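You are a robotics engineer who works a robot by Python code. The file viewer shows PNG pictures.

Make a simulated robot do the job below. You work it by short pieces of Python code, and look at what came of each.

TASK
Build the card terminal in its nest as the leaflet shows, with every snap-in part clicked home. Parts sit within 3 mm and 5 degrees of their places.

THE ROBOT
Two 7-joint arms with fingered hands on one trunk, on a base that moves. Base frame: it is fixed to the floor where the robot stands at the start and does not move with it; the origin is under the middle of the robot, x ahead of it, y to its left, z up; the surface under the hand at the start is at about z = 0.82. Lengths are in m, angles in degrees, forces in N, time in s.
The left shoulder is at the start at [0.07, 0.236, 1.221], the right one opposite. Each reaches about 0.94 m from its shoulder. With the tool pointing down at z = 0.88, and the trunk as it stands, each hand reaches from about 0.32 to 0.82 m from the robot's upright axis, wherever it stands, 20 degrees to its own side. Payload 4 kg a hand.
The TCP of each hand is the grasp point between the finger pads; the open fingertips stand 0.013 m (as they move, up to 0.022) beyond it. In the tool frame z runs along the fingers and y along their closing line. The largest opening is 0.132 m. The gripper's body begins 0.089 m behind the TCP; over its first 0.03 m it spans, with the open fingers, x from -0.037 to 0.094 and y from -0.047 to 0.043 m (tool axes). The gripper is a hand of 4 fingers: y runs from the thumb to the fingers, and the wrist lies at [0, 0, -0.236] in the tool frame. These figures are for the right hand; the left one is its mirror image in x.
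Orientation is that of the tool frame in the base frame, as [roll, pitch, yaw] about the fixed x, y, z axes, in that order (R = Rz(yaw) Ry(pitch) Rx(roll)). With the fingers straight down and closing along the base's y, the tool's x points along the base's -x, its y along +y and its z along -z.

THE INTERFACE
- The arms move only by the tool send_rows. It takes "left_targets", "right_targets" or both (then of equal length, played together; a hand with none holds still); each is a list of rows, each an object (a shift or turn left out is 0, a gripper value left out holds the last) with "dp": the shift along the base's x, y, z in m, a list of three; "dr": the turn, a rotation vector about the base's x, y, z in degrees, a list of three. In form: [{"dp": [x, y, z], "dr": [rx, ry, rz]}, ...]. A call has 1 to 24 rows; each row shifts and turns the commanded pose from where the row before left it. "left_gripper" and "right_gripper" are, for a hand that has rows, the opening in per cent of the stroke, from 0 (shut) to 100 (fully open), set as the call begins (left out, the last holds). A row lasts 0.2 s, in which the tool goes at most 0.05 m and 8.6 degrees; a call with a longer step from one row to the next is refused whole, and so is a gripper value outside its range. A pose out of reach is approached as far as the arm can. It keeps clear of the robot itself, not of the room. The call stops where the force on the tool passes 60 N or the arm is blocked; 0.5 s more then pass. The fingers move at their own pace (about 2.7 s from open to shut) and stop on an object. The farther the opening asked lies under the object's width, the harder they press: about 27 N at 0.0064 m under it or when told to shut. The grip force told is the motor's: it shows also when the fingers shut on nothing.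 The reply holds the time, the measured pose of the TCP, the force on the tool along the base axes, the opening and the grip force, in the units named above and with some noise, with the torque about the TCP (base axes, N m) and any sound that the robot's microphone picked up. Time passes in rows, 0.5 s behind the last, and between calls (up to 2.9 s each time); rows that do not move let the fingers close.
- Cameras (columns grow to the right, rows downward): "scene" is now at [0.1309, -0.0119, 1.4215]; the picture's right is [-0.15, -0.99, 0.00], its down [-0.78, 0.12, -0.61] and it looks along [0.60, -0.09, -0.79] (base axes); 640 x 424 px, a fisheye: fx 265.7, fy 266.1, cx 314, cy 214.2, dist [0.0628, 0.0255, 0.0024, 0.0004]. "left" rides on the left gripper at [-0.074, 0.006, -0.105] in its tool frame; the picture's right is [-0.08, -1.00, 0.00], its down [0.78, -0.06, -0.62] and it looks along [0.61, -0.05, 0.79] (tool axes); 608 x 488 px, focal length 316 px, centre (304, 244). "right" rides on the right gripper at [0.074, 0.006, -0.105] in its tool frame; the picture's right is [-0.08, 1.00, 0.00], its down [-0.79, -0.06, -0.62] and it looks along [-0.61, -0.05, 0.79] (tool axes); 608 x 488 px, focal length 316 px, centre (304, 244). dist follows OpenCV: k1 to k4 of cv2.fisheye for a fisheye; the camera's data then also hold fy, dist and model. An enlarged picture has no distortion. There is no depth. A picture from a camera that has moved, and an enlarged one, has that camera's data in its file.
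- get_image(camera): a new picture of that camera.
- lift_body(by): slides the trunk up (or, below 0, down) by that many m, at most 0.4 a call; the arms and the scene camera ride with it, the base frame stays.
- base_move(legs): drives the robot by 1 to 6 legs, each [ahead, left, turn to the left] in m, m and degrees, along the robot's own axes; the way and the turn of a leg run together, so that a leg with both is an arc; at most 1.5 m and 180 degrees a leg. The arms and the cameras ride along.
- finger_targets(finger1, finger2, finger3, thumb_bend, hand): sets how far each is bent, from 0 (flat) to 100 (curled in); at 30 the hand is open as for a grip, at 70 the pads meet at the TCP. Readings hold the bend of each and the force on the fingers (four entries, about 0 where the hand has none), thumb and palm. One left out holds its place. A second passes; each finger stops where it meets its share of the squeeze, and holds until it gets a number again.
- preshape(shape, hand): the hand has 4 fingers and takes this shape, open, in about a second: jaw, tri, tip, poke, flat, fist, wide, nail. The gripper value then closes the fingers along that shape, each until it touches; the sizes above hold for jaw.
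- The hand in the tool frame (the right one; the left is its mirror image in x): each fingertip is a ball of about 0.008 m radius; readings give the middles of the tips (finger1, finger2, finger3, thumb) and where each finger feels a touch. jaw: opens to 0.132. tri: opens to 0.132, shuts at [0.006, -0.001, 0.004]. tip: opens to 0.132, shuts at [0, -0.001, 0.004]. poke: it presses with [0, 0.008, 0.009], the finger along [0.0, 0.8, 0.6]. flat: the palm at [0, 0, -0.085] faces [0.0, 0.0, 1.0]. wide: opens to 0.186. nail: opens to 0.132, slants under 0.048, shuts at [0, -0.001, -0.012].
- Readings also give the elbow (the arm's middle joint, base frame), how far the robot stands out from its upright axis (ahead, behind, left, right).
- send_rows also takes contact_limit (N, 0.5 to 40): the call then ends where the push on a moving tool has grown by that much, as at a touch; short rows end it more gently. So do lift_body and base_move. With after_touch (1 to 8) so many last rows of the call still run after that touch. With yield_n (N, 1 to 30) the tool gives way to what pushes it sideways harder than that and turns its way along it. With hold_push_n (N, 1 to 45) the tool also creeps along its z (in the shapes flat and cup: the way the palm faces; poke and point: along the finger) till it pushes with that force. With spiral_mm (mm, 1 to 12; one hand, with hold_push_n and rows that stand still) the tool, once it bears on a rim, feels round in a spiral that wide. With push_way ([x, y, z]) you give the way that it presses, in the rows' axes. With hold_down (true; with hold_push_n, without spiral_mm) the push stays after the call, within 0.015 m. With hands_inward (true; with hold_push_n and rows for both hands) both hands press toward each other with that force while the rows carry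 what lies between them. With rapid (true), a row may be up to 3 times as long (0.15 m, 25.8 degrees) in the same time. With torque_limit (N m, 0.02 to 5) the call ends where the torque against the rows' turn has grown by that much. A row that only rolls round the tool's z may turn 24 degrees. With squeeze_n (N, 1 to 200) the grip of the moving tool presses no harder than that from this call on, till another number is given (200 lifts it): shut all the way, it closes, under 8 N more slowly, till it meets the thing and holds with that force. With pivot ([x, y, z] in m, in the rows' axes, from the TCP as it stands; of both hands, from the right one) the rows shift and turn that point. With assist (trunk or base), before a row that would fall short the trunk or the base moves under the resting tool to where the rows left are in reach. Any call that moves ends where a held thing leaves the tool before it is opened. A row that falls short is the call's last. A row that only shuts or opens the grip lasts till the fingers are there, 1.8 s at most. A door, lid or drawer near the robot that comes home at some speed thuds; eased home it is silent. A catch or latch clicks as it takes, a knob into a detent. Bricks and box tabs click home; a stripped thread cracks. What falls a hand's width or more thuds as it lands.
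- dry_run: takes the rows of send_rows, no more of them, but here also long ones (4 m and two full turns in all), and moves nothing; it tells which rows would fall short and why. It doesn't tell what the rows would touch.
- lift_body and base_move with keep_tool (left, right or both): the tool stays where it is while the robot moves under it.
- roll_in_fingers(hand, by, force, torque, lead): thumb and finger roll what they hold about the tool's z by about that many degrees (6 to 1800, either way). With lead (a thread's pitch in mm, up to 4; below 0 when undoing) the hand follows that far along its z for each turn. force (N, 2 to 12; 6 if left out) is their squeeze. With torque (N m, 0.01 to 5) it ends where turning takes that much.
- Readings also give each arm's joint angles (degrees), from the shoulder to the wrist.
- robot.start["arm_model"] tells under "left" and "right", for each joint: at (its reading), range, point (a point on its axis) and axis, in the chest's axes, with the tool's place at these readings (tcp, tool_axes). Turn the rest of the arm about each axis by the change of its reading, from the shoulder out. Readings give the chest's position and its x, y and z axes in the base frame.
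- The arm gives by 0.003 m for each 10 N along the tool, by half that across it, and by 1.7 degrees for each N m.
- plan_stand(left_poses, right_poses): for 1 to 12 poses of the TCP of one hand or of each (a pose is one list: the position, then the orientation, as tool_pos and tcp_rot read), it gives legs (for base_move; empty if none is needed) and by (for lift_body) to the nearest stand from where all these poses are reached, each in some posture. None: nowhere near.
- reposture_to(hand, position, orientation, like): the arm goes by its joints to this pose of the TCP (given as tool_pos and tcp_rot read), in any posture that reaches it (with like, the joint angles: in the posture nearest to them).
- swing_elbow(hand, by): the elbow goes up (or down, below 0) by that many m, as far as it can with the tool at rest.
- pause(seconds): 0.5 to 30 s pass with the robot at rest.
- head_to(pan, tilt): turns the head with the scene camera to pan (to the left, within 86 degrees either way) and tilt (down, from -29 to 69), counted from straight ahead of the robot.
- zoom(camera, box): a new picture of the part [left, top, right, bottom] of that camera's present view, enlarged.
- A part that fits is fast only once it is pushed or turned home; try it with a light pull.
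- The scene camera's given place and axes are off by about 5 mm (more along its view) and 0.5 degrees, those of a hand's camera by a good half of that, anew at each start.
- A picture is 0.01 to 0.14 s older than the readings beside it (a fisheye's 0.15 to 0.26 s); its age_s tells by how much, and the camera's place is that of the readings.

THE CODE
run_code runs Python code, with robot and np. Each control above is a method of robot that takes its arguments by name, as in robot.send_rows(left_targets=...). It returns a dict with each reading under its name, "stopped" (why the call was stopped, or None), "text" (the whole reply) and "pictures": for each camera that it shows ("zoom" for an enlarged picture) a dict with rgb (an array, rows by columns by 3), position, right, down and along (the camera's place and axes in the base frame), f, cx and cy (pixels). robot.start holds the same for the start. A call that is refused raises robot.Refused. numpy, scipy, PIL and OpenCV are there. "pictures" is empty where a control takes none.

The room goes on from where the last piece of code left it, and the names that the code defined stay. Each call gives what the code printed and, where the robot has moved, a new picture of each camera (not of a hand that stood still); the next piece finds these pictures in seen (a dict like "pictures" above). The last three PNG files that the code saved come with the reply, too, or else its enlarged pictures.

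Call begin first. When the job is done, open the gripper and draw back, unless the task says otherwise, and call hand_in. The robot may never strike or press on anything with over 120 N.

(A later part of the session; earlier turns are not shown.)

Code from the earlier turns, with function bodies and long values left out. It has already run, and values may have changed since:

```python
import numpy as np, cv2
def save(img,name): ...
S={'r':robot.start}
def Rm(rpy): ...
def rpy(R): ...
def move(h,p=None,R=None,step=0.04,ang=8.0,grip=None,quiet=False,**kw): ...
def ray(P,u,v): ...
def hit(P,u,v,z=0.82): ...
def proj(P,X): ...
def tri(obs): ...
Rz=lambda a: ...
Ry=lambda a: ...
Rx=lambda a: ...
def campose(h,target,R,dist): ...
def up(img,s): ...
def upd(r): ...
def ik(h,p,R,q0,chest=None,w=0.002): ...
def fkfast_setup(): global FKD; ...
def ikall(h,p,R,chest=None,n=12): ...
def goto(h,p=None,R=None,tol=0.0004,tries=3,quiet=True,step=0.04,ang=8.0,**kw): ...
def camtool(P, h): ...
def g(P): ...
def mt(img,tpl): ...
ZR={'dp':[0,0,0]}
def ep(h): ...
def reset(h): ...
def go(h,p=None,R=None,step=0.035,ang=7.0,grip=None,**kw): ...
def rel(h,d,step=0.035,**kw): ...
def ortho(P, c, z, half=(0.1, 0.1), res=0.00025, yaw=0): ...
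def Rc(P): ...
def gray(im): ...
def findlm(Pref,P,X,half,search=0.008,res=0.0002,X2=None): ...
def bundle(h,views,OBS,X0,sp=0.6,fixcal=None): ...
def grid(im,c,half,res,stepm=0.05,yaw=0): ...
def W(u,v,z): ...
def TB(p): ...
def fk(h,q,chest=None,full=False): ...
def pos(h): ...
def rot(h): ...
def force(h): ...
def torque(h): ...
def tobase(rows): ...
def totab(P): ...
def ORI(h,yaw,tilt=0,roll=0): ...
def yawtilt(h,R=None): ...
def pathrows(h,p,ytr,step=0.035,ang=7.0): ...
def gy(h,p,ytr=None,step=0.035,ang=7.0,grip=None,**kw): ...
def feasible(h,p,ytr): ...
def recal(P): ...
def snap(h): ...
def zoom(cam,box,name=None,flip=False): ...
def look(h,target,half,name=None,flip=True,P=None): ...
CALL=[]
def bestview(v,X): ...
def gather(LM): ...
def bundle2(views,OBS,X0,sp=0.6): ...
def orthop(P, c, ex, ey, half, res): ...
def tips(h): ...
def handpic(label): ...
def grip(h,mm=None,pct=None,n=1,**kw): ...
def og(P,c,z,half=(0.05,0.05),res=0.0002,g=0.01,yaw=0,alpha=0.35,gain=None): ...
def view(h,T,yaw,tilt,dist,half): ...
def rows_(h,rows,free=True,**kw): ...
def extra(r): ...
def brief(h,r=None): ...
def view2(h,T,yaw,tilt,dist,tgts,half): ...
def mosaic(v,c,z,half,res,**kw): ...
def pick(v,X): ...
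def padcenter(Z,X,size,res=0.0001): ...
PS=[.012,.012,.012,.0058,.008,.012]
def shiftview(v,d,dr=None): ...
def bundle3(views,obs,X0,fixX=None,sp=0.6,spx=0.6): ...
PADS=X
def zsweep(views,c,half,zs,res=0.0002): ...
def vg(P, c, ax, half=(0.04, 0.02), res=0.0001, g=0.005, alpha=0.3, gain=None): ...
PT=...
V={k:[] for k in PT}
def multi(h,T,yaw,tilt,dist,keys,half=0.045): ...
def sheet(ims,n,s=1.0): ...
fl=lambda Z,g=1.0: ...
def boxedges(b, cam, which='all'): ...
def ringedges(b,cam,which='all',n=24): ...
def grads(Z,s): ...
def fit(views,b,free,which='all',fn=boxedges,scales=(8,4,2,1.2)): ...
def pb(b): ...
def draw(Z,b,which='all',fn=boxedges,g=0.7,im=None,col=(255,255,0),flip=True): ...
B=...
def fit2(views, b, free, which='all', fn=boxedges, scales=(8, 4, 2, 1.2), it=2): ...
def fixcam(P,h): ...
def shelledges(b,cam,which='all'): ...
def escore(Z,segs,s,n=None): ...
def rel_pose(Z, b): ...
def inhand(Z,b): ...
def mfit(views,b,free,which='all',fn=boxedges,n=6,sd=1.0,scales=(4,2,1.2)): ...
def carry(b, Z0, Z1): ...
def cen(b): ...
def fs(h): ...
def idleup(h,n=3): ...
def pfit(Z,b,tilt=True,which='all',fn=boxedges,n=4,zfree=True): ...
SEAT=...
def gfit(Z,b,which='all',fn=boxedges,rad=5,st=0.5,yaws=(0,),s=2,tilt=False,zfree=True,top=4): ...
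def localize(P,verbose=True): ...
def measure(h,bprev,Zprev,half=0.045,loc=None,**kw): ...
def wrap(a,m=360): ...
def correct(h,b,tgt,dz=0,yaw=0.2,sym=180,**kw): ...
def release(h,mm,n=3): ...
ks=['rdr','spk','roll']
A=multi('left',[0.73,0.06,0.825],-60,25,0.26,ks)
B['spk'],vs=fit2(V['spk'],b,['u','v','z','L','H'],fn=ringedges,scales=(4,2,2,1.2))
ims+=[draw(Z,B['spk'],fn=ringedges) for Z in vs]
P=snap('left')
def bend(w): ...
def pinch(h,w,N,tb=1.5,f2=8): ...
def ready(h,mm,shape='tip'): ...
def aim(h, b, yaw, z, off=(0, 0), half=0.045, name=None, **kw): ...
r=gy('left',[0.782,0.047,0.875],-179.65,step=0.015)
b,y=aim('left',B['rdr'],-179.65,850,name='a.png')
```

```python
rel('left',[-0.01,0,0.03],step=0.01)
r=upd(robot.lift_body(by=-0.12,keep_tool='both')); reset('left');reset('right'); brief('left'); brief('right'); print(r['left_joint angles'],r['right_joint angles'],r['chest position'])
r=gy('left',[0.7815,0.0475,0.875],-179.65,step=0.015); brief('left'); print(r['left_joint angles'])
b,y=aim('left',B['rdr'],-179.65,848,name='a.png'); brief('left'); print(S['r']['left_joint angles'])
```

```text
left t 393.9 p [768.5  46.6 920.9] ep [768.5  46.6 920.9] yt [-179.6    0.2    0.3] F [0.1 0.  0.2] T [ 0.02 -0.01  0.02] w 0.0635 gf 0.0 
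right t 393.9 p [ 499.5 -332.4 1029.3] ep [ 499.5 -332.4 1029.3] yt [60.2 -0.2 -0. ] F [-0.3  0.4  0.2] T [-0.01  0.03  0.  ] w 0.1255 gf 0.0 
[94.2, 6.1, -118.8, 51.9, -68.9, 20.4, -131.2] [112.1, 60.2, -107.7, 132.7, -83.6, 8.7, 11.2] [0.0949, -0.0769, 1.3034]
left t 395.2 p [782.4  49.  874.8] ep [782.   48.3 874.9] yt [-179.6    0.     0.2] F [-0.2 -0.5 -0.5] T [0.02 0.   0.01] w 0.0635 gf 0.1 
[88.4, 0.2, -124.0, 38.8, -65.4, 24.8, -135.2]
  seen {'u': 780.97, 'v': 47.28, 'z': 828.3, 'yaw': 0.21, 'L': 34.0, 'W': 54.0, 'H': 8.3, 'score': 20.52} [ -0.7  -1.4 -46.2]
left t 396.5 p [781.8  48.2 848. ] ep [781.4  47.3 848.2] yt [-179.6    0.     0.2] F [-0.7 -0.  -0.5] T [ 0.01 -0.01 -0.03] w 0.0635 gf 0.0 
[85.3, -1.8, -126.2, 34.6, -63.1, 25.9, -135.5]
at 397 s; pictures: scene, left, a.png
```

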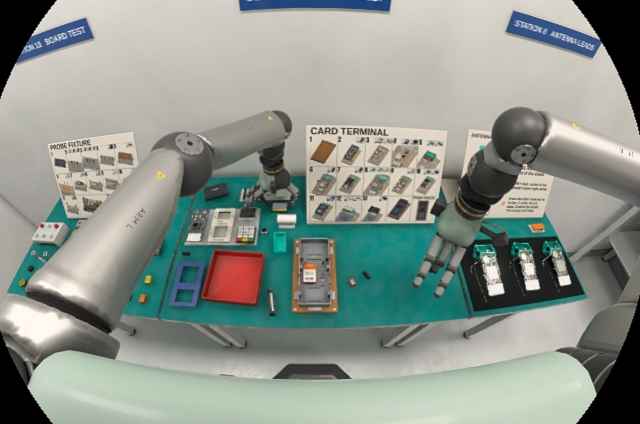

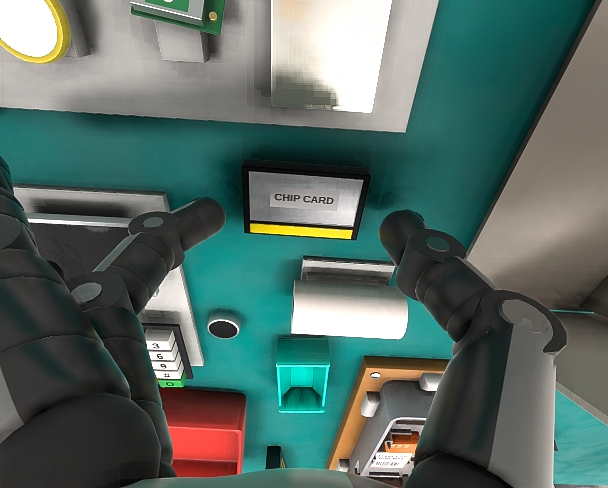

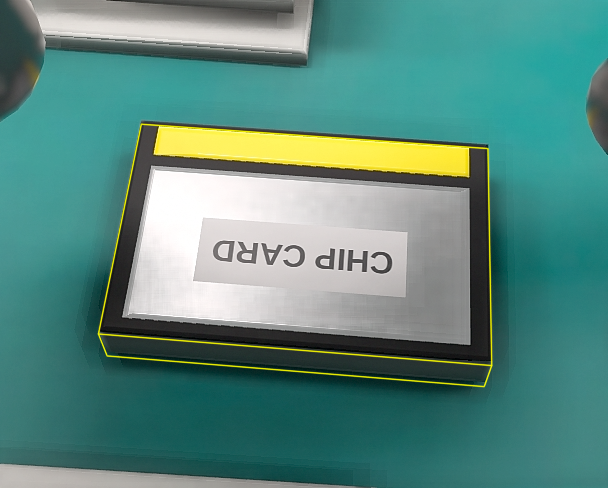

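```python
def touch(h,depth=0.02,lim=2.5,step=0.002):
    r=rel(h,[0,0,-depth],step=step,contact_limit=lim); brief(h); return r
b,y=aim('left',b,y,841)
touch('left',0.010); fs('left')
pinch('left',54,7); brief('left')
Z0,P=look('left',cen(b),0.045); b0=gfit(Z0,b,rad=3,zfree=False); print(pb(b0),inhand(Z0,b0))
r=rel('left',[0,0,0.012],step=0.004); brief('left'); fs('left')
Z1,P=look('left',cen(b0)+[0,0,0.012],0.045); c=carry(b0,Z0,Z1); b1=gfit(Z1,c,rad=2,tilt=True); print(pb(b1),inhand(Z1,b1))
save(np.hstack([draw(Z0,b0),draw(Z1,b1)]),'a.png')
```

```text
seen {'u': 781.65, 'v': 46.99, 'z': 828.3, 'yaw': 0.38, 'L': 34.0, 'W': 54.0, 'H': 8.3, 'score': 20.8} [  0.1  -0.4 -19.5]
   >> stopped in row 5 (left hand): TOUCH
left t 398.8 p [782.1  48.  835.6] ep [781.5  46.6 835.6] yt [-179.7    0.    -0.3] F [-0.6 -0.1  0.4] T [ 0.02  0.01 -0.04] w 0.0637 gf 0.1 STOP
   fingers [[-23.0, 103.4, -13.3], [-0.1, 39.9, 5.3], [22.8, 103.1, -12.9], [-0.1, -41.0, 4.1]] [1.0, 51.0, 1.0, 51.0] [0.0, 0.0, 0.1, 0.0, 0.0, 0.1] 0.0637
   fingers [[-22.9, 104.1, -13.4], [0.3, 34.8, 7.1], [23.1, 103.7, -12.9], [0.2, -33.4, 3.1]] [0.0, 54.0, 0.0, 56.0] [0.2, 9.2, 0.0, 0.1, 7.7, 0.0] 0.1245
left t 401.1 p [782.9  47.2 836.8] ep [781.5  46.6 835.6] yt [-179.9    0.1   -0.4] F [ 0.7 -1.4  3.5] T [0.06 0.01 0.01] w 0.1245 gf 8.5 
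{'u': 779.89, 'v': 50.09, 'z': 828.3, 'yaw': -0.66, 'L': 34.0, 'W': 54.0, 'H': 8.3, 'score': 22.28} [2.087  3.5436 7.8952]
left t 402.1 p [781.8  46.6 847.3] ep [781.6  46.6 847.5] yt [-179.7    0.2   -0.3] F [ 0.6  0.2 -0.2] T [ 0.01 -0.01  0.  ] w 0.1237 gf 6.0 
   fingers [[-22.9, 104.1, -13.4], [-0.4, 34.7, 7.0], [23.1, 103.7, -12.9], [-0.3, -31.5, 3.2]] [0.0, 53.0, 0.0, 56.0] [0.1, 6.0, 0.0, 0.0, 6.2, 0.0] 0.1237
{'u': 778.61, 'v': 51.37, 'z': 836.9, 'yaw': 0.02, 'L': 34.0, 'W': 54.0, 'H': 8.3, 'score': 27.64, 'pitch': 1.27, 'roll': -3.39} [ 3.0764  4.2343 10.0276]
at 402 s; pictures: scene, left, a.png
```

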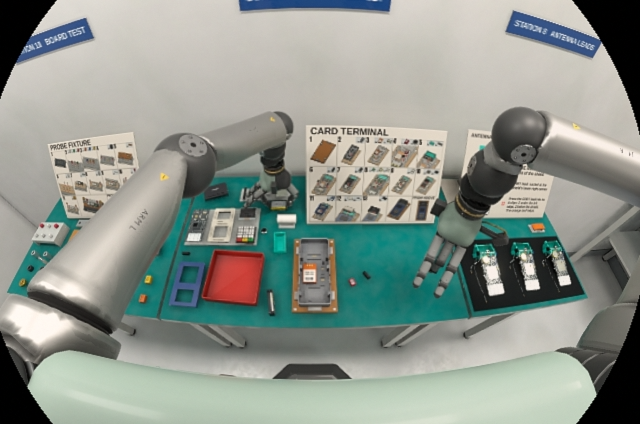

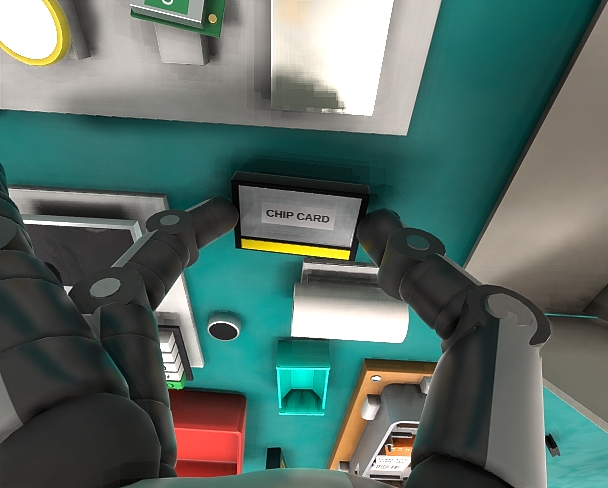

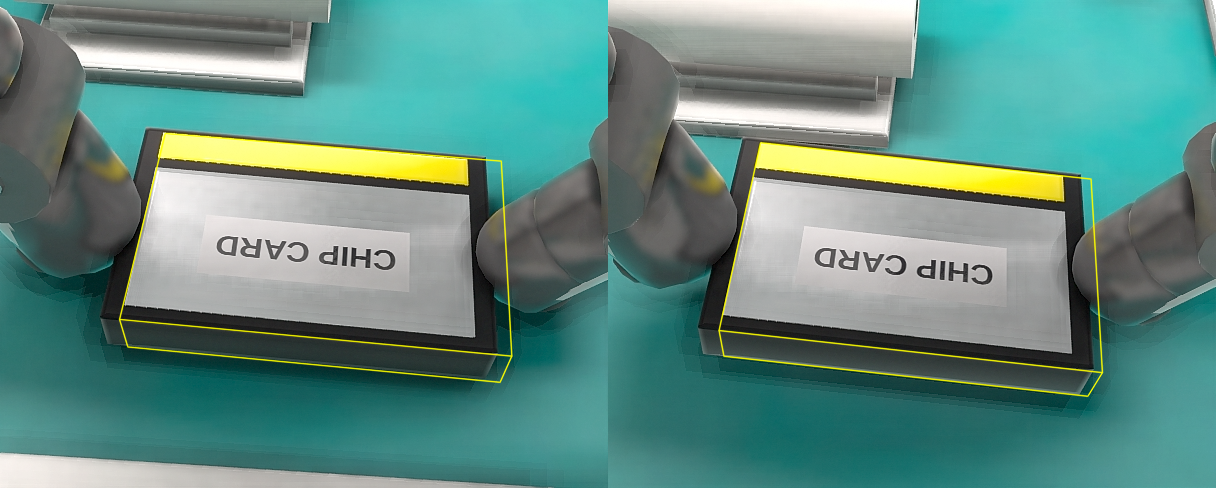

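```python
print(feasible('right',[0.52,-0.52,1.02],30)); gy('right',[0.52,-0.52,1.02],30)
rel('left',[0,0,0.04],step=0.008); fs('left')
gy('left',[0.64,0.04,0.895],-179.65,step=0.015)
gy('left',[0.60,0.0,0.895],0,step=0.015,ang=6); fs('left')
print(feasible('left',[0.598,-0.215,0.895],0),feasible('left',[0.598,-0.215,0.835],0))
r=gy('left',[0.598,-0.215,0.895],0,step=0.015); r=gy('left',[0.598,-0.215,0.848],0,step=0.01); brief('left'); fs('left'); print(r['left_joint angles'])
save(og(V['rdr'][1],cen(B['rdr']),0.8283,(0.022,0.032),0.0001,g=0.005),'a.png')
```

```text
(True, 'every row is in reach')
   fingers [[-22.9, 104.1, -13.4], [-0.4, 34.7, 7.0], [23.1, 103.7, -12.9], [-0.3, -31.5, 3.2]] [0.0, 53.0, 0.0, 56.0] [0.0, 6.0, 0.1, 0.0, 6.1, 0.1] 0.1237
   fingers [[-22.9, 104.1, -13.4], [-0.4, 34.7, 7.0], [23.1, 103.7, -12.9], [-0.3, -31.5, 3.2]] [0.0, 53.0, 0.0, 56.0] [0.1, 5.6, 0.0, 0.0, 5.9, 0.0] 0.1232
(True, 'every row is in reach') (True, 'every row is in reach')
left t 422.9 p [ 598.5 -215.7  847.5] ep [ 598.2 -215.2  847.8] yt [0.  0.2 0.3] F [ 0.5  0.2 -0.6] T [-0.01  0.02 -0.01] w 0.1231 gf 5.7 
   fingers [[-22.9, 104.1, -13.4], [-0.4, 34.7, 7.0], [23.1, 103.7, -12.9], [-0.3, -31.5, 3.2]] [0.0, 53.0, 0.0, 56.0] [0.0, 5.4, 0.1, 0.0, 5.9, 0.1] 0.1231
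[83.7, -20.8, -114.6, 53.6, -68.5, 8.2, 77.0]
at 423 s; pictures: scene, right, left, a.png
```

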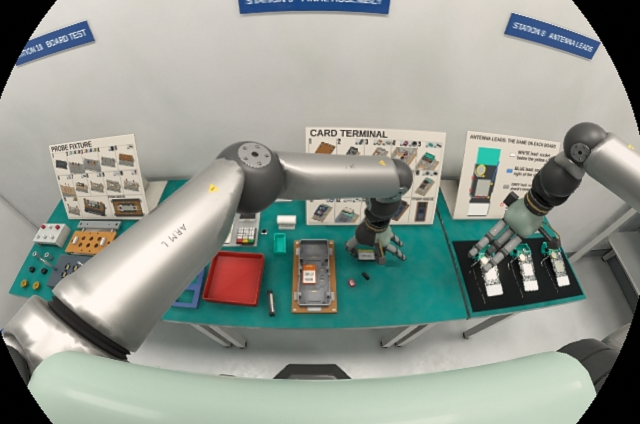

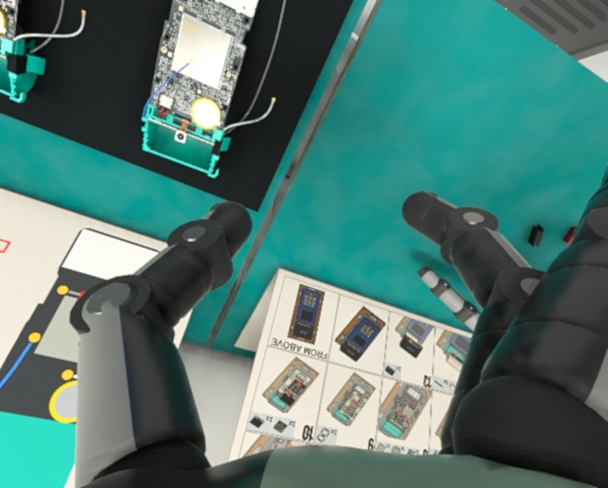

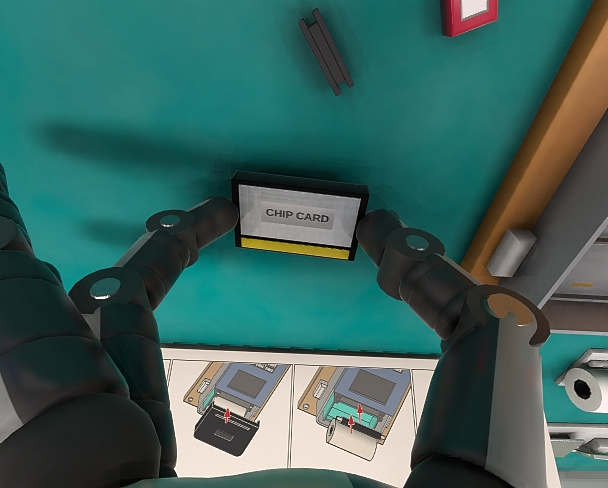

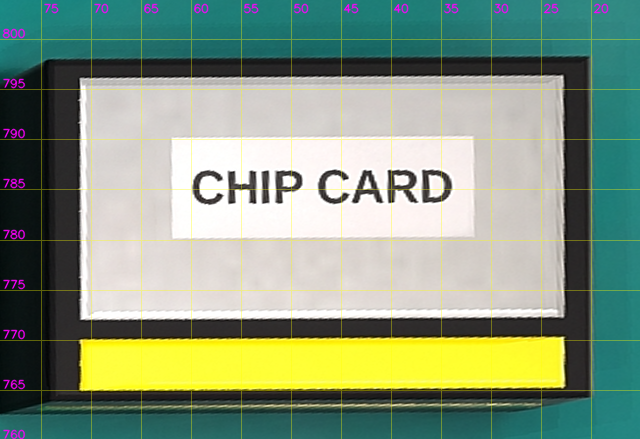

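```python
_box=boxedges
def boxedges2(b,cam,which='all'):
    out=_box(b,cam,which) if which!='rects' else []
    R=Rz(b['yaw'])@Ry(b.get('pitch',0))@Rx(b.get('roll',0)); c=np.array([b['u'],b['v'],b['z']]); k=1-2*b.get('trim',0.08)
    for du,dv,L,Wd,dz in b.get('rects',[]):
        for s in (-1,1):
            out.append(((c+R@[du-k*L/2,dv+s*Wd/2,dz])/1000,(c+R@[du+k*L/2,dv+s*Wd/2,dz])/1000))
            out.append(((c+R@[du+s*L/2,dv-k*Wd/2,dz])/1000,(c+R@[du+s*L/2,dv+k*Wd/2,dz])/1000))
    return out
boxedges=boxedges2
for f_ in (fit,mfit,gfit,draw,fit2,pfit): f_.__defaults__=tuple(boxedges2 if d is _box else d for d in f_.__defaults__)
def pb(b): return {k:round(float(v),2) for k,v in b.items() if k not in ('rects','L','W','H','t','circs')}
B['rdr']['rects']=[(3.0,0,24.2,48.3,0.2),(-13.55,0,5.1,48.3,0.1)]
touch('left',0.016,2.0)
grip('left',64,n=3); fs('left')
rel('left',[0,0,0.02],step=0.01)
Z,P=look('left',[0.598,-0.217,0.828],0.045); b=gfit(Z,dict(B['rdr'],u=599,v=-216.5,yaw=180),rad=4,zfree=False,yaws=(-2,0,2)); print(pb(b)); im=draw(Z,b)
rel('left',[0,0,0.06]); gy('left',[0.60,0.1,0.97],0); gy('left',[0.58,0.33,1.0],0)
ready('right',44)
y=b['yaw']-270
print(feasible('right',[b['u']/1000,b['v']/1000,0.93],y))
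gy('right',[0.55,-0.3,0.97],-30); gy('right',[b['u']/1000,b['v']/1000,0.93],y); r=gy('right',[b['u']/1000,b['v']/1000,0.865],y,step=0.015); print(r['right_joint angles'])
b,y=aim('right',b,y,842,name='a.png'); brief('right')
```

```text
>> stopped in row 7 (left hand): TOUCH
left t 424.8 p [ 597.3 -215.4  837.3] ep [ 598.2 -215.2  837.3] yt [0.  0.2 0.3] F [0.6 0.4 0.6] T [-0.03  0.02  0.01] w 0.1232 gf 6.5 STOP
   fingers [[-23.3, 103.4, -12.6], [-0.1, 41.2, 6.7], [23.1, 102.7, -12.5], [0.5, -38.7, 4.1]] [0.0, 50.0, 0.0, 52.0] [0.1, 0.1, 0.0, 0.1, 0.1, 0.0] 0.0629
{'u': 599.63, 'v': -216.47, 'z': 828.3, 'yaw': 180.03, 'score': 34.3}
   fingers [[22.6, 100.2, -9.8], [0.2, 29.4, 4.9], [-23.5, 99.0, -9.5], [0.6, -32.3, 4.1]] [2.0, 57.0, 2.0, 57.0] [0.1, 0.1, 0.0, 0.0, 0.0, 0.0] 0.0439
(True, 'every row is in reach')
[93.9, 30.3, -118.1, 101.5, -63.5, -2.0, 159.9]
  seen {'u': 598.77, 'v': -216.72, 'z': 828.3, 'yaw': 180.12, 'score': 31.4} [ -1.1  -0.3 -35.9]
right t 445.2 p [ 599.3 -217.1  843.2] ep [ 599.1 -216.8  842.6] yt [-89.8   0.1   0.2] F [-0.1  0.5 -0.1] T [-0.01 -0.03  0.01] w 0.0439 gf 0.2
at 445 s; pictures: scene, right, left, a.png
```

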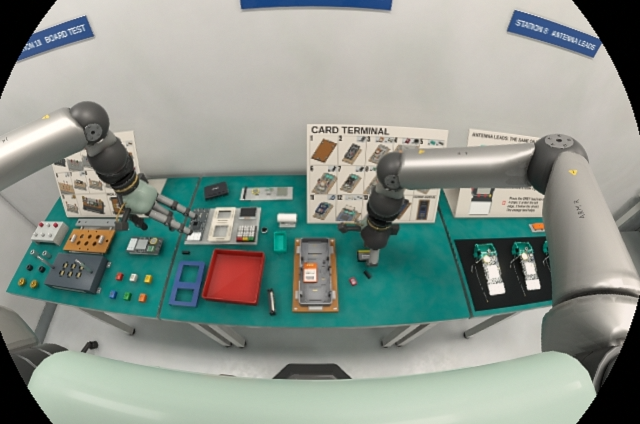

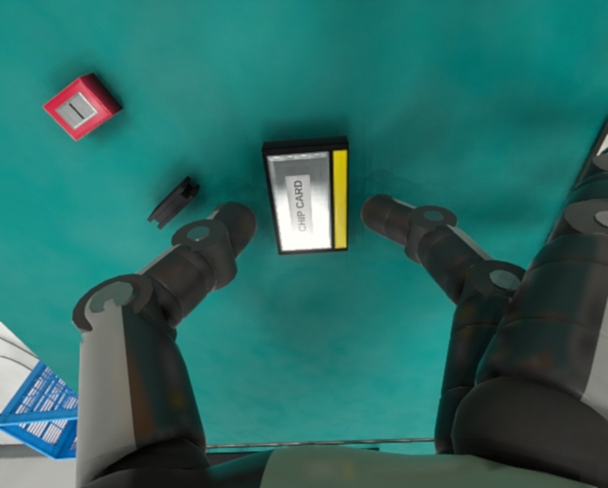

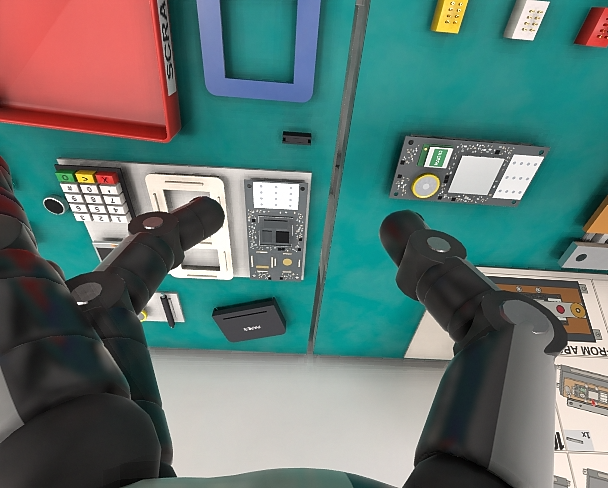

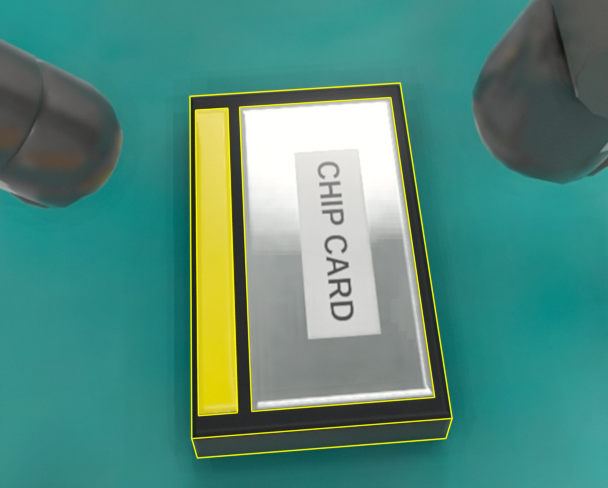

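```python
def gpinch(h,w,N):
    grip(h,max(0,w-14),n=5,squeeze_n=N); fs(h)
def lifted(h,b,dz=0.012,half=0.045,**kw):
    Z0,P=look(h,cen(b),half); k=dict(kw); k['zfree']=False; k.pop('tilt',None); b0=gfit(Z0,b,rad=4,**k); print('  table',pb(b0),inhand(Z0,b0).round(1))
    rel(h,[0,0,dz],step=0.004); fs(h)
    Z1,P=look(h,cen(b0)+[0,0,dz],half); c=carry(b0,Z0,Z1); kw.setdefault('tilt',True); b1=gfit(Z1,c,rad=2,**kw); print('  air  ',pb(b1),inhand(Z1,b1).round(1))
    a=(kw.get('which','all'),kw.get('fn',boxedges)); save(np.hstack([draw(Z0,b0,*a),draw(Z1,b1,*a)]),'a.png'); return Z1,b1
touch('right',0.012)
gpinch('right',34,7)
Z1,b1=lifted('right',b)
rel('right',[0,0,0.045],step=0.01)
gy('right',[0.56,-0.20,0.895],90.2,step=0.015,ang=6)
gy('right',[0.4822,-0.067,0.895],90.2,step=0.015); gy('right',[0.4822,-0.067,0.877],90.2,step=0.008); brief('right'); print(S['r']['right_joint angles'])
Z1,P,b1=measure('right',b1,Z1); save(draw(Z1,b1),'b.png')
```

```text
>> stopped in row 6 (right hand): TOUCH
right t 447.0 p [ 599.9 -217.8  835.5] ep [ 599.1 -216.8  835.5] yt [-89.8   0.1   0.1] F [-0.   0.1 -0.3] T [-0.    0.03 -0.02] w 0.0437 gf 0.0 STOP
   fingers [[22.7, 89.1, -1.2], [-0.1, 22.8, 4.9], [-23.2, 80.4, 3.8], [0.4, -24.0, 2.8]] [15.0, 61.0, 25.0, 61.0] [0.1, 5.8, 0.0, 0.1, 5.9, 0.0] 0.0313
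  table {'u': 599.23, 'v': -216.48, 'z': 828.3, 'yaw': 180.12, 'score': 26.52} [-0.1  0.3  6.5]
   fingers [[22.7, 89.1, -1.2], [-0.1, 22.8, 4.9], [-22.9, 78.0, 3.7], [0.4, -24.0, 2.8]] [15.0, 61.0, 26.0, 61.0] [0.0, 5.7, 0.1, 0.0, 5.4, 0.0] 0.0313
  air   {'u': 598.47, 'v': -215.76, 'z': 840.73, 'yaw': -179.83, 'score': 28.45, 'pitch': 0.61, 'roll': 0.07} [0.4 0.3 6.1]
right t 462.7 p [482.7 -67.1 875.4] ep [482.3 -67.  876.5] yt [90.3  0.3  0.3] F [ 0.1 -0.4 -1.4] T [-0.   -0.03 -0.02] w 0.0312 gf 6.7 
[97.0, 7.1, -119.4, 112.9, -61.1, -4.2, 12.8]
  loc [-0.11 -1.07  1.27] 16.0
  pred {'u': 481.8, 'v': -68.67, 'z': 871.1, 'yaw': 0.2}
  fit  {'u': 481.88, 'v': -68.58, 'z': 870.73, 'yaw': 0.2, 'score': 26.68, 'pitch': 0.61, 'roll': -0.13} [0.3 0.2 6.5]
at 463 s; pictures: scene, right, a.png, b.png
```

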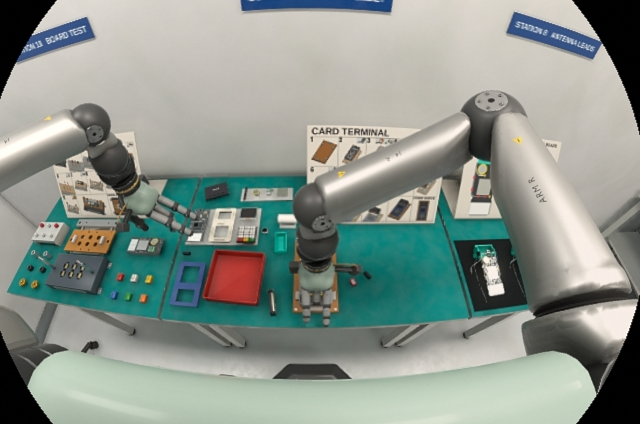

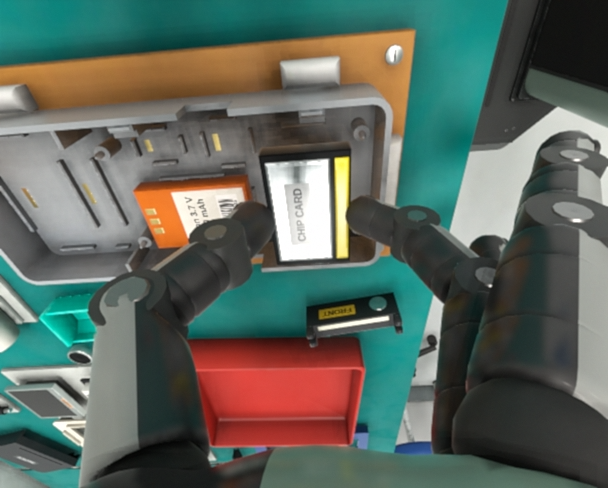

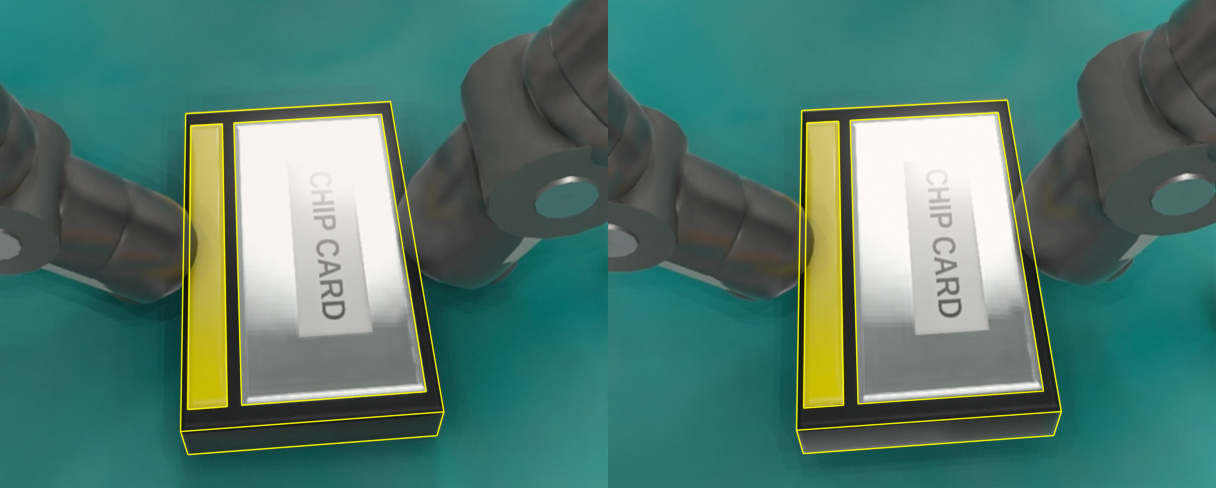

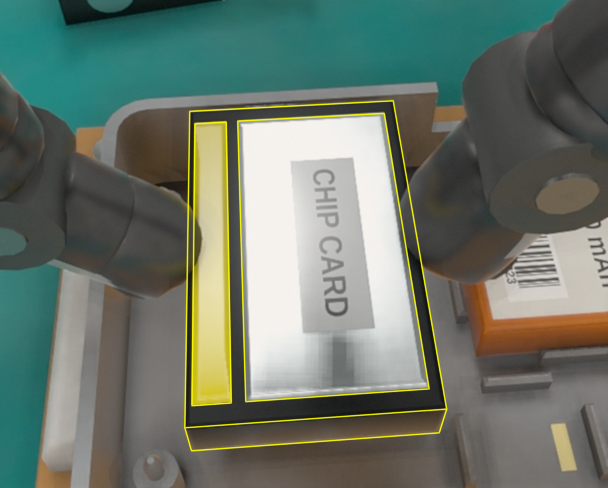

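```python
def padcheck(h,P,d,idx):
    for j in idx:
        uv=proj(P,PADS[j])
        if not (20<uv[0]<588 and 20<uv[1]<468): continue
        Z,_=look(h,PADS[j],0.02,P=P); shiftview([Z],d); uv,s=padcenter(Z,PADS[j],PS[j]); print('   pad',j,((hit(Z,*uv,PADS[j][2])-PADS[j])*1000).round(2)[:2],round(float(s),2))
def measure(h,bprev,Zprev,half=0.045,loc=None,pads=(),**kw):
    P=snap(h); c=carry(bprev,Zprev,P); Z,_=look(h,cen(c),half,P=P); d,s=(loc or localize)(P)
    shiftview([Z,P],d); c=carry(bprev,Zprev,Z); kw.setdefault('tilt',True); kw.setdefault('rad',1.5); b=gfit(Z,c,**kw); print('  pred',{k:round(float(c[k]),2) for k in ('u','v','z','yaw')}); print('  fit ',pb(b),inhand(Z,b).round(1))
    padcheck(h,P,d,pads); save(draw(Z,b,kw.get('which','all'),kw.get('fn',boxedges)),'a.png'); return Z,P,b
correct('right',b1,SEAT['rdr'],-6)
Z1,P,b1=measure('right',b1,Z1,pads=(0,1,3,4))
correct('right',b1,SEAT['rdr'],-2)
touch('right',0.012,2,step=0.001)
Z1,P,b1=measure('right',b1,Z1,pads=(0,1,3,4))
```

```text
correct [ 0.32  1.63 -6.  ] 0.0
  loc [ 0.79 -0.87  0.47] 15.2
  pred {'u': 483.03, 'v': -66.46, 'z': 864.84, 'yaw': 0.25}
  fit  {'u': 483.04, 'v': -66.48, 'z': 864.86, 'yaw': 0.28, 'score': 27.41, 'pitch': 0.77, 'roll': -0.2} [0.3 0.2 6.5]
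   pad 0 [0.31 0.32] 0.99
   pad 1 [0.2  0.29] 0.87
   pad 3 [0.18 0.19] 0.98
   pad 4 [0.03 0.13] 0.98
  correct [-0.84 -0.47 -2.  ] -0.08
   >> stopped in row 11 (right hand): TOUCH
right t 466.8 p [481.7 -65.6 859.3] ep [481.8 -65.5 859.3] yt [90.3  0.3  0.3] F [0.7 0.4 1.4] T [ 0.02 -0.02  0.  ] w 0.0287 gf 7.0 STOP
  loc [ 1.12 -1.39  0.87] 14.3
  pred {'u': 482.55, 'v': -67.06, 'z': 853.98, 'yaw': 0.32}
  fit  {'u': 484.01, 'v': -67.11, 'z': 853.47, 'yaw': 0.32, 'score': 29.31, 'pitch': 3.94, 'roll': 0.41} [ 0.4 -1.3  7. ]
   pad 1 [-0.    0.31] 0.87
   pad 3 [0.01 0.2 ] 0.98
   pad 4 [-0.09  0.11] 0.98
at 467 s; pictures: scene, right, a.png
```

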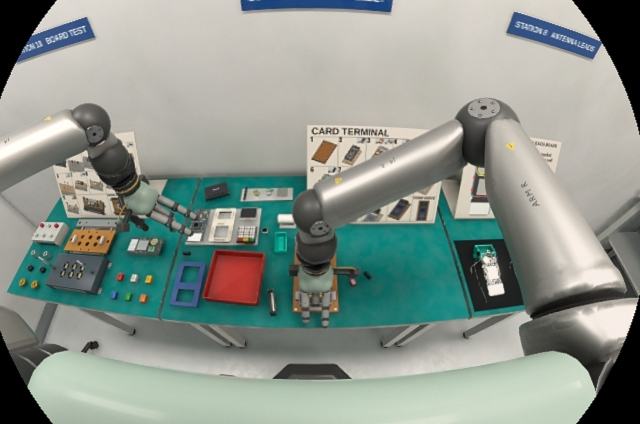

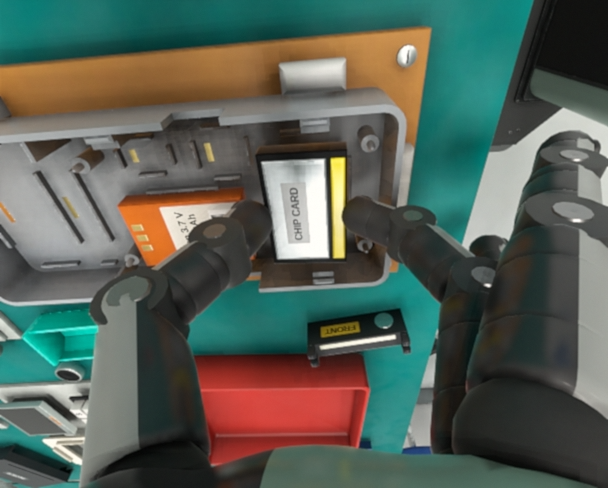

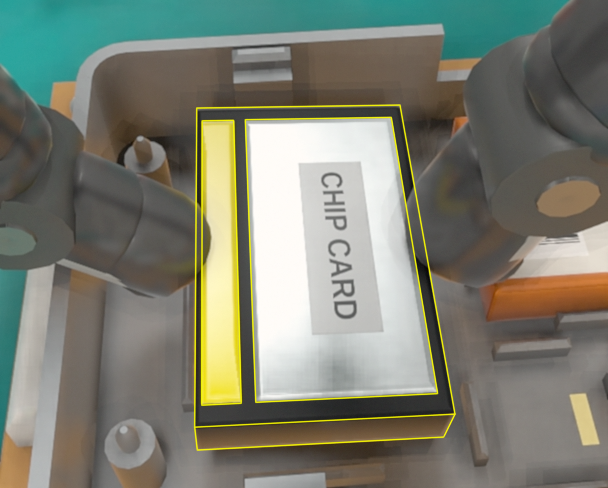

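```python
rel('right',[0,0,0.004]); Z1,P,b1=measure('right',b1,Z1)
def bottom(b):
    R=Rz(b['yaw'])@Ry(b.get('pitch',0))@Rx(b.get('roll',0)); return np.array([b['u'],b['v'],b['z']])-R[:,2]*b['H']/2
print('mid',bottom(b1)); fs('right')
```

```text
>> stopped in row 3 (right hand): the held thing left the tool; the commanded pose is now the measured one
  loc [-0.33 -0.75  1.3 ] 14.5
  pred {'u': 483.69, 'v': -67.32, 'z': 857.4, 'yaw': 0.29}
  fit  {'u': 483.59, 'v': -68.14, 'z': 853.24, 'yaw': 0.17, 'score': 13.62, 'pitch': -0.58, 'roll': -0.24} [ 1.2 -1.2 11.1]
mid [483.6325 -68.1526 849.0926]
   fingers [[22.5, 99.6, -9.0], [-0.6, 11.5, 3.4], [-22.7, 98.1, -7.8], [-0.7, -15.3, 2.3]] [5.0, 69.0, 6.0, 65.0] [0.0, 0.0, 0.0, 0.0, 0.1, 0.1] 0.0168
at 468 s; pictures: scene, right, a.png
```

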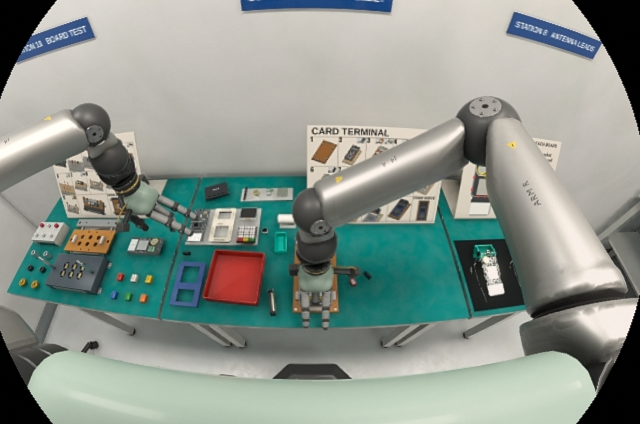

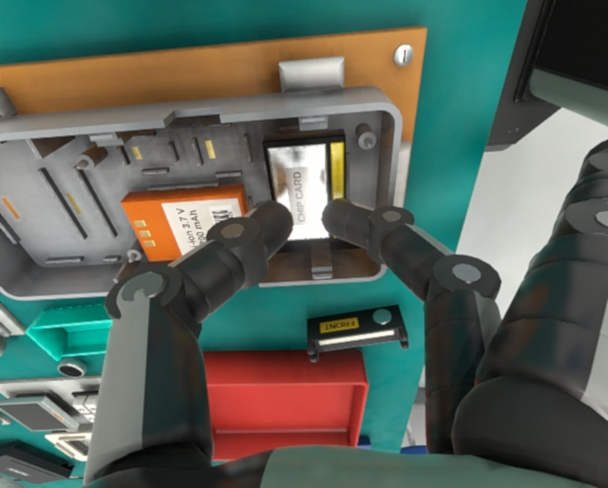

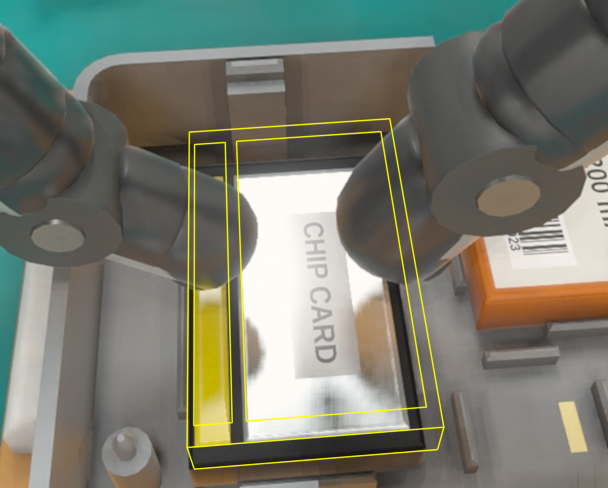

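```python
rel('right',[0,0,0.02],step=0.01); grip('right',70,n=4)
def inspect(h,b,half=0.045,loc=None,pads=(),name='a.png',**kw):
    P=snap(h); Z,_=look(h,cen(b),half,P=P); d,s=(loc or localize)(P); shiftview([Z,P],d); kw.setdefault('tilt',True); kw.setdefault('rad',3); c=gfit(Z,b,**kw); print('  fit ',pb(c)); padcheck(h,P,d,pads)
    save(draw(Z,c,kw.get('which','all'),kw.get('fn',boxedges)),name); return Z,P,c
Z,P,b=inspect('right',dict(B['rdr'],u=482.2,v=-67,z=842,yaw=0.2),pads=(3,4))
```

```text
loc [ 0.14 -0.19  1.04] 17.6
  fit  {'u': 482.5, 'v': -67.17, 'z': 841.9, 'yaw': 0.43, 'pitch': 0.12, 'roll': -1.59, 'score': 27.29}
   pad 3 [0.3  0.16] 0.98
   pad 4 [0.1 0.1] 0.95
at 471 s; pictures: scene, right, a.png
```

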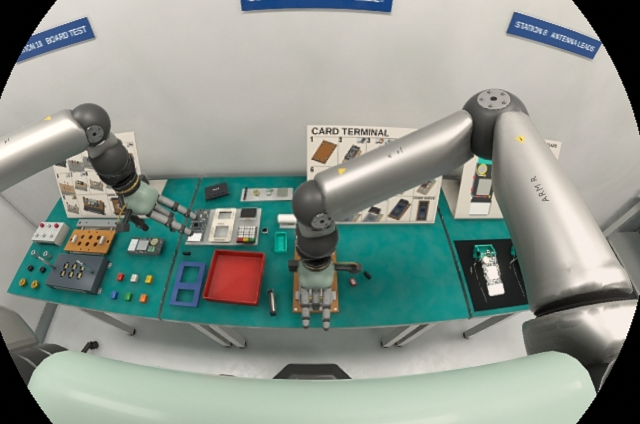

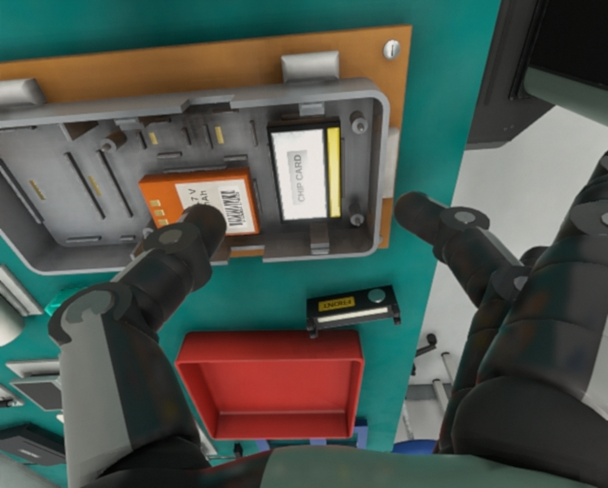

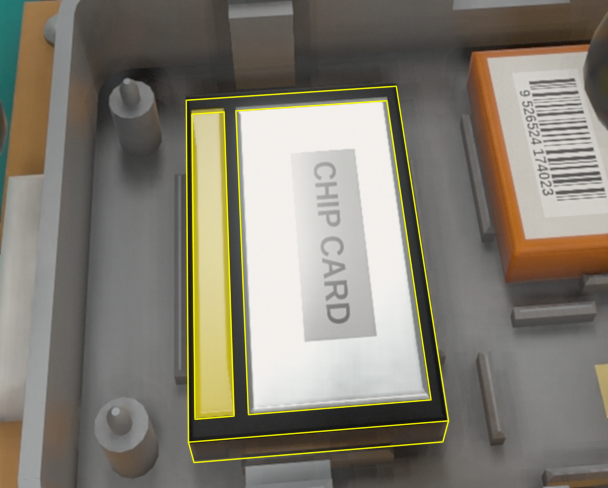

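```python
def poke_ready(h):
    if S['r'][h+'_shape']!='poke':
        upd(robot.preshape(shape='poke',hand=h)); upd(robot.pause(seconds=1.5))
    fs(h)
def press(h,u,v,ztop,yaw,N=8,safe=0.885,hold=0):
    R=ORI(h,yaw); t=R@np.array([0,0.0053,0]); p=np.array([u/1000,v/1000,0])-t
    if np.linalg.norm((ep(h)-p)[:2])>0.002 or abs(yawtilt(h)[0]-yaw)>2:
        if ep(h)[2]<safe-0.002: rel(h,[0,0,safe-ep(h)[2]],step=0.012)
        gy(h,[p[0],p[1],safe],yaw,step=0.025)
    gy(h,[p[0],p[1],ztop/1000+0.0125+0.006],yaw,step=0.01,contact_limit=4)
    r=rel(h,[0,0,-0.016],step=0.001,contact_limit=N); brief(h); heard='heard' in r['text']
    if hold: r=rows_(h,[ZR]*5,hold_push_n=hold,push_way=[0,0,-1]); brief(h); heard=heard or 'heard' in r['text']
    print('   touch at',S['r'][h+'_finger forces'],[l for l in r['text'].split('\n') if 'touch' in l and l.startswith(h)])
    rel(h,[0,0,0.008],step=0.004)
    return heard
poke_ready('right')
print(press('right',482.4,-67,841.9,90.2))
save(np.zeros((8,8,3)),'a.png')
```

```text
fingers [[22.9, 10.7, -33.0], [0.3, 10.1, -33.1], [-23.6, 11.0, -33.1], [-0.4, 0.7, 3.8]] [81.0, 81.0, 81.0, 34.0] [0.0, 0.1, 0.1, 0.1, 0.1, 0.0] 0.0
   >> heard: snap | stopped in row 10 (right hand): TOUCH
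right t 479.4 p [488.4 -65.4 856.5] ep [487.3 -66.6 856.5] yt [90.3  0.4 -0.2] F [-0.5  0.9  3. ] T [0.05 0.08 0.  ] w 0.0 gf 0.0 STOP
   touch at [0.1, 0.0, 0.1, 0.1, 2.1, 0.1] ['right_touch: [-, -, -, [0.007, 0.0038, 0.0153]]']
True
at 480 s; pictures: scene, right, a.png
```

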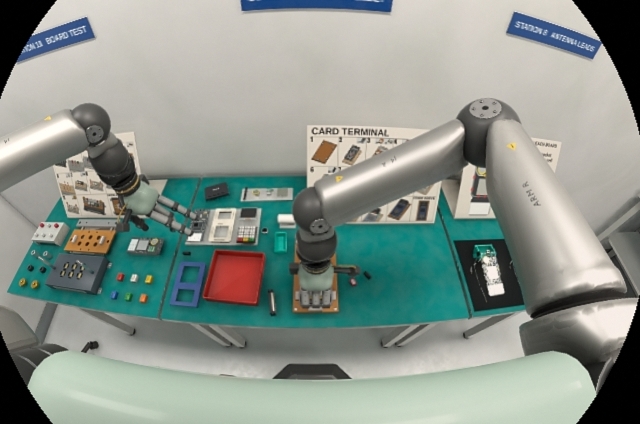

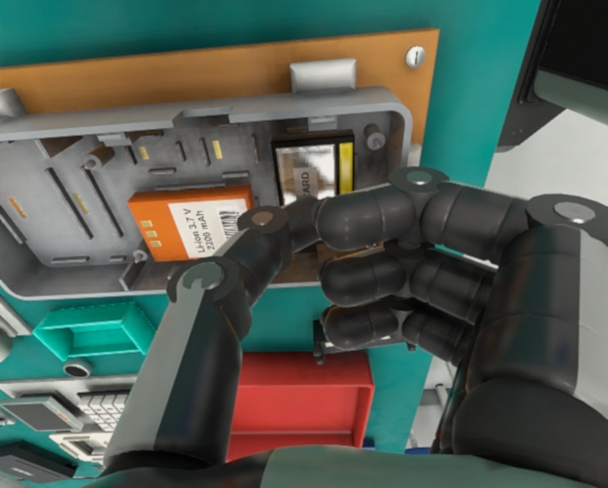

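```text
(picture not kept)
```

```python
rel('right',[0,0,0.04],step=0.015)
B['sw']=dict(u=518.9,v=-170.4,z=829,yaw=23.9,L=20,W=14,H=9,rects=[(0,0,12.6,8,0.2)])
gy('right',[0.519,-0.170,0.90],113.9); ready('right',32)
gy('right',[0.519,-0.170,0.865],113.9,step=0.012)
b,y=aim('right',B['sw'],113.9,843)
Z,P=look('right',cen(b),0.025); c=fit([Z],b,['u','v','yaw','L','W','H'],scales=(3,2)); print(c); save(draw(Z,c),'a.png')
```

```text
fingers [[23.0, 102.9, -11.7], [0.0, 22.9, 4.3], [-22.9, 101.0, -10.7], [-0.6, -26.2, 2.6]] [1.0, 61.0, 2.0, 60.0] [0.0, 0.0, 0.0, 0.0, 0.0, 0.1] 0.0333
  seen {'u': 518.67, 'v': -169.46, 'z': 829.0, 'yaw': 24.21, 'score': 23.99} [ -0.1  -0.  -36. ]
{'u': np.float64(519.0308436125168), 'v': np.float64(-170.1379011530325), 'z': 829, 'yaw': np.float64(24.096431859904627), 'L': np.float64(20.164395596536664), 'W': np.float64(13.762256179844115), 'H': np.float64(9.613256681248583), 'rects': [(0, 0, 12.6, 8, 0.2)], 'score': np.float64(27.285468588254673)}
at 491 s; pictures: scene, right, a.png
```

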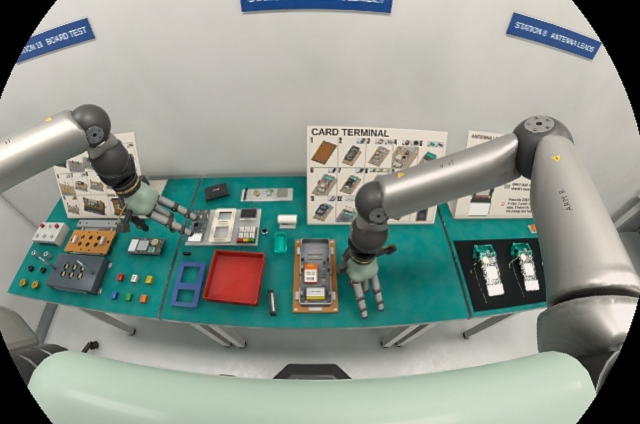

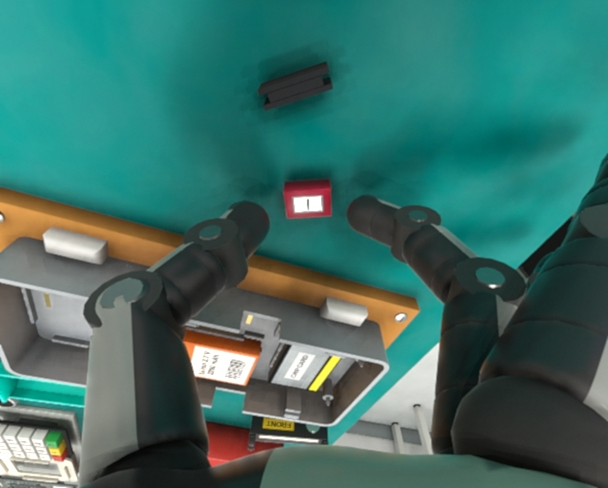

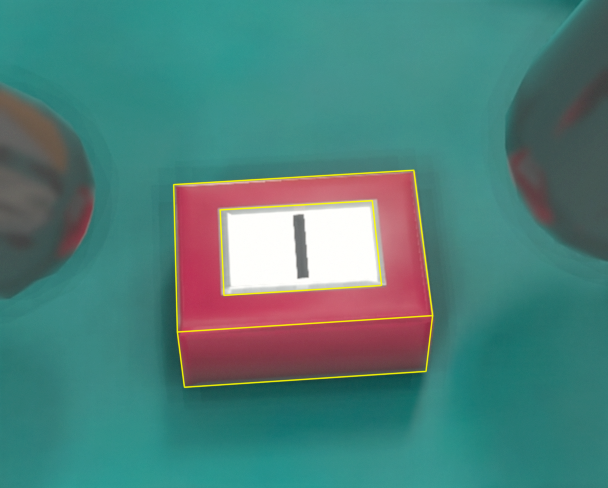

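```python
b=dict(b,z=829.8,H=9.8); b,y=aim('right',b,y,839,half=0.03)
touch('right',0.008)
pinch('right',20,5); brief('right')
Z1,b1=lifted('right',b,half=0.03)
rel('right',[0,0,0.04],step=0.01)
tg=(SEAT['sw'][0]-9,SEAT['sw'][1])
gy('right',[tg[0]/1000,tg[1]/1000,0.885],90.2,step=0.015); gy('right',[tg[0]/1000,tg[1]/1000,0.868],90.2,step=0.008); brief('right')
Z1,P,b1=measure('right',b1,Z1,half=0.03,pads=(1,))
```

```text
seen {'u': 519.14, 'v': -170.59, 'z': 829.8, 'yaw': 24.72, 'score': 21.77} [  0.5  -0.9 -14. ]
   >> stopped in row 4 (right hand): TOUCH
right t 492.9 p [ 519.2 -171.2  835.6] ep [ 519.5 -170.7  835.6] yt [114.6   0.1  -0.1] F [0.4 0.3 0.7] T [-0.    0.01  0.03] w 0.0323 gf 0.0 STOP
   fingers [[22.2, 103.4, -13.0], [-0.2, 18.4, 6.1], [-22.9, 101.0, -10.7], [-0.2, -17.8, 3.8]] [0.0, 63.0, 2.0, 66.0] [0.1, 5.1, 0.1, 0.0, 0.7, 0.0] 0.1099
right t 494.9 p [ 518.2 -171.5  835.2] ep [ 519.5 -170.7  835.6] yt [114.7  -0.3   0. ] F [-1.8 -0.3  5.5] T [-0.06  0.1   0.  ] w 0.1099 gf 3.0 
  table {'u': 517.55, 'v': -170.89, 'z': 829.8, 'yaw': 25.48, 'score': 19.66} [-0.5  0.9  5.4]
   fingers [[22.2, 103.4, -13.0], [-0.2, 16.7, 8.0], [-22.9, 101.0, -10.7], [0.3, -18.0, 4.5]] [0.0, 64.0, 2.0, 66.0] [0.0, 1.3, 0.0, 0.0, 1.2, 0.0] 0.1112
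  air   {'u': 518.9, 'v': -168.72, 'z': 836.41, 'yaw': 24.05, 'score': 21.38, 'pitch': -2.26, 'roll': 0.28} [-1.9 -0.9  9.6]
right t 500.4 p [541.3 -89.1 867.8] ep [542.2 -89.6 868. ] yt [90.   0.2  0.2] F [-0.3  0.4  0.5] T [0.03 0.02 0.02] w 0.1112 gf 1.3 
  loc [-1.17 -0.44  0.9 ] 19.7
  pred {'u': 541.15, 'v': -87.63, 'z': 859.27, 'yaw': -0.56}
  fit  {'u': 541.71, 'v': -87.86, 'z': 859.58, 'yaw': -0.08, 'score': 20.03, 'pitch': 1.02, 'roll': 3.26} [-1.7 -1.4  9.3]
   pad 1 [0.14 0.18] 0.71
at 500 s; pictures: scene, right, a.png
```

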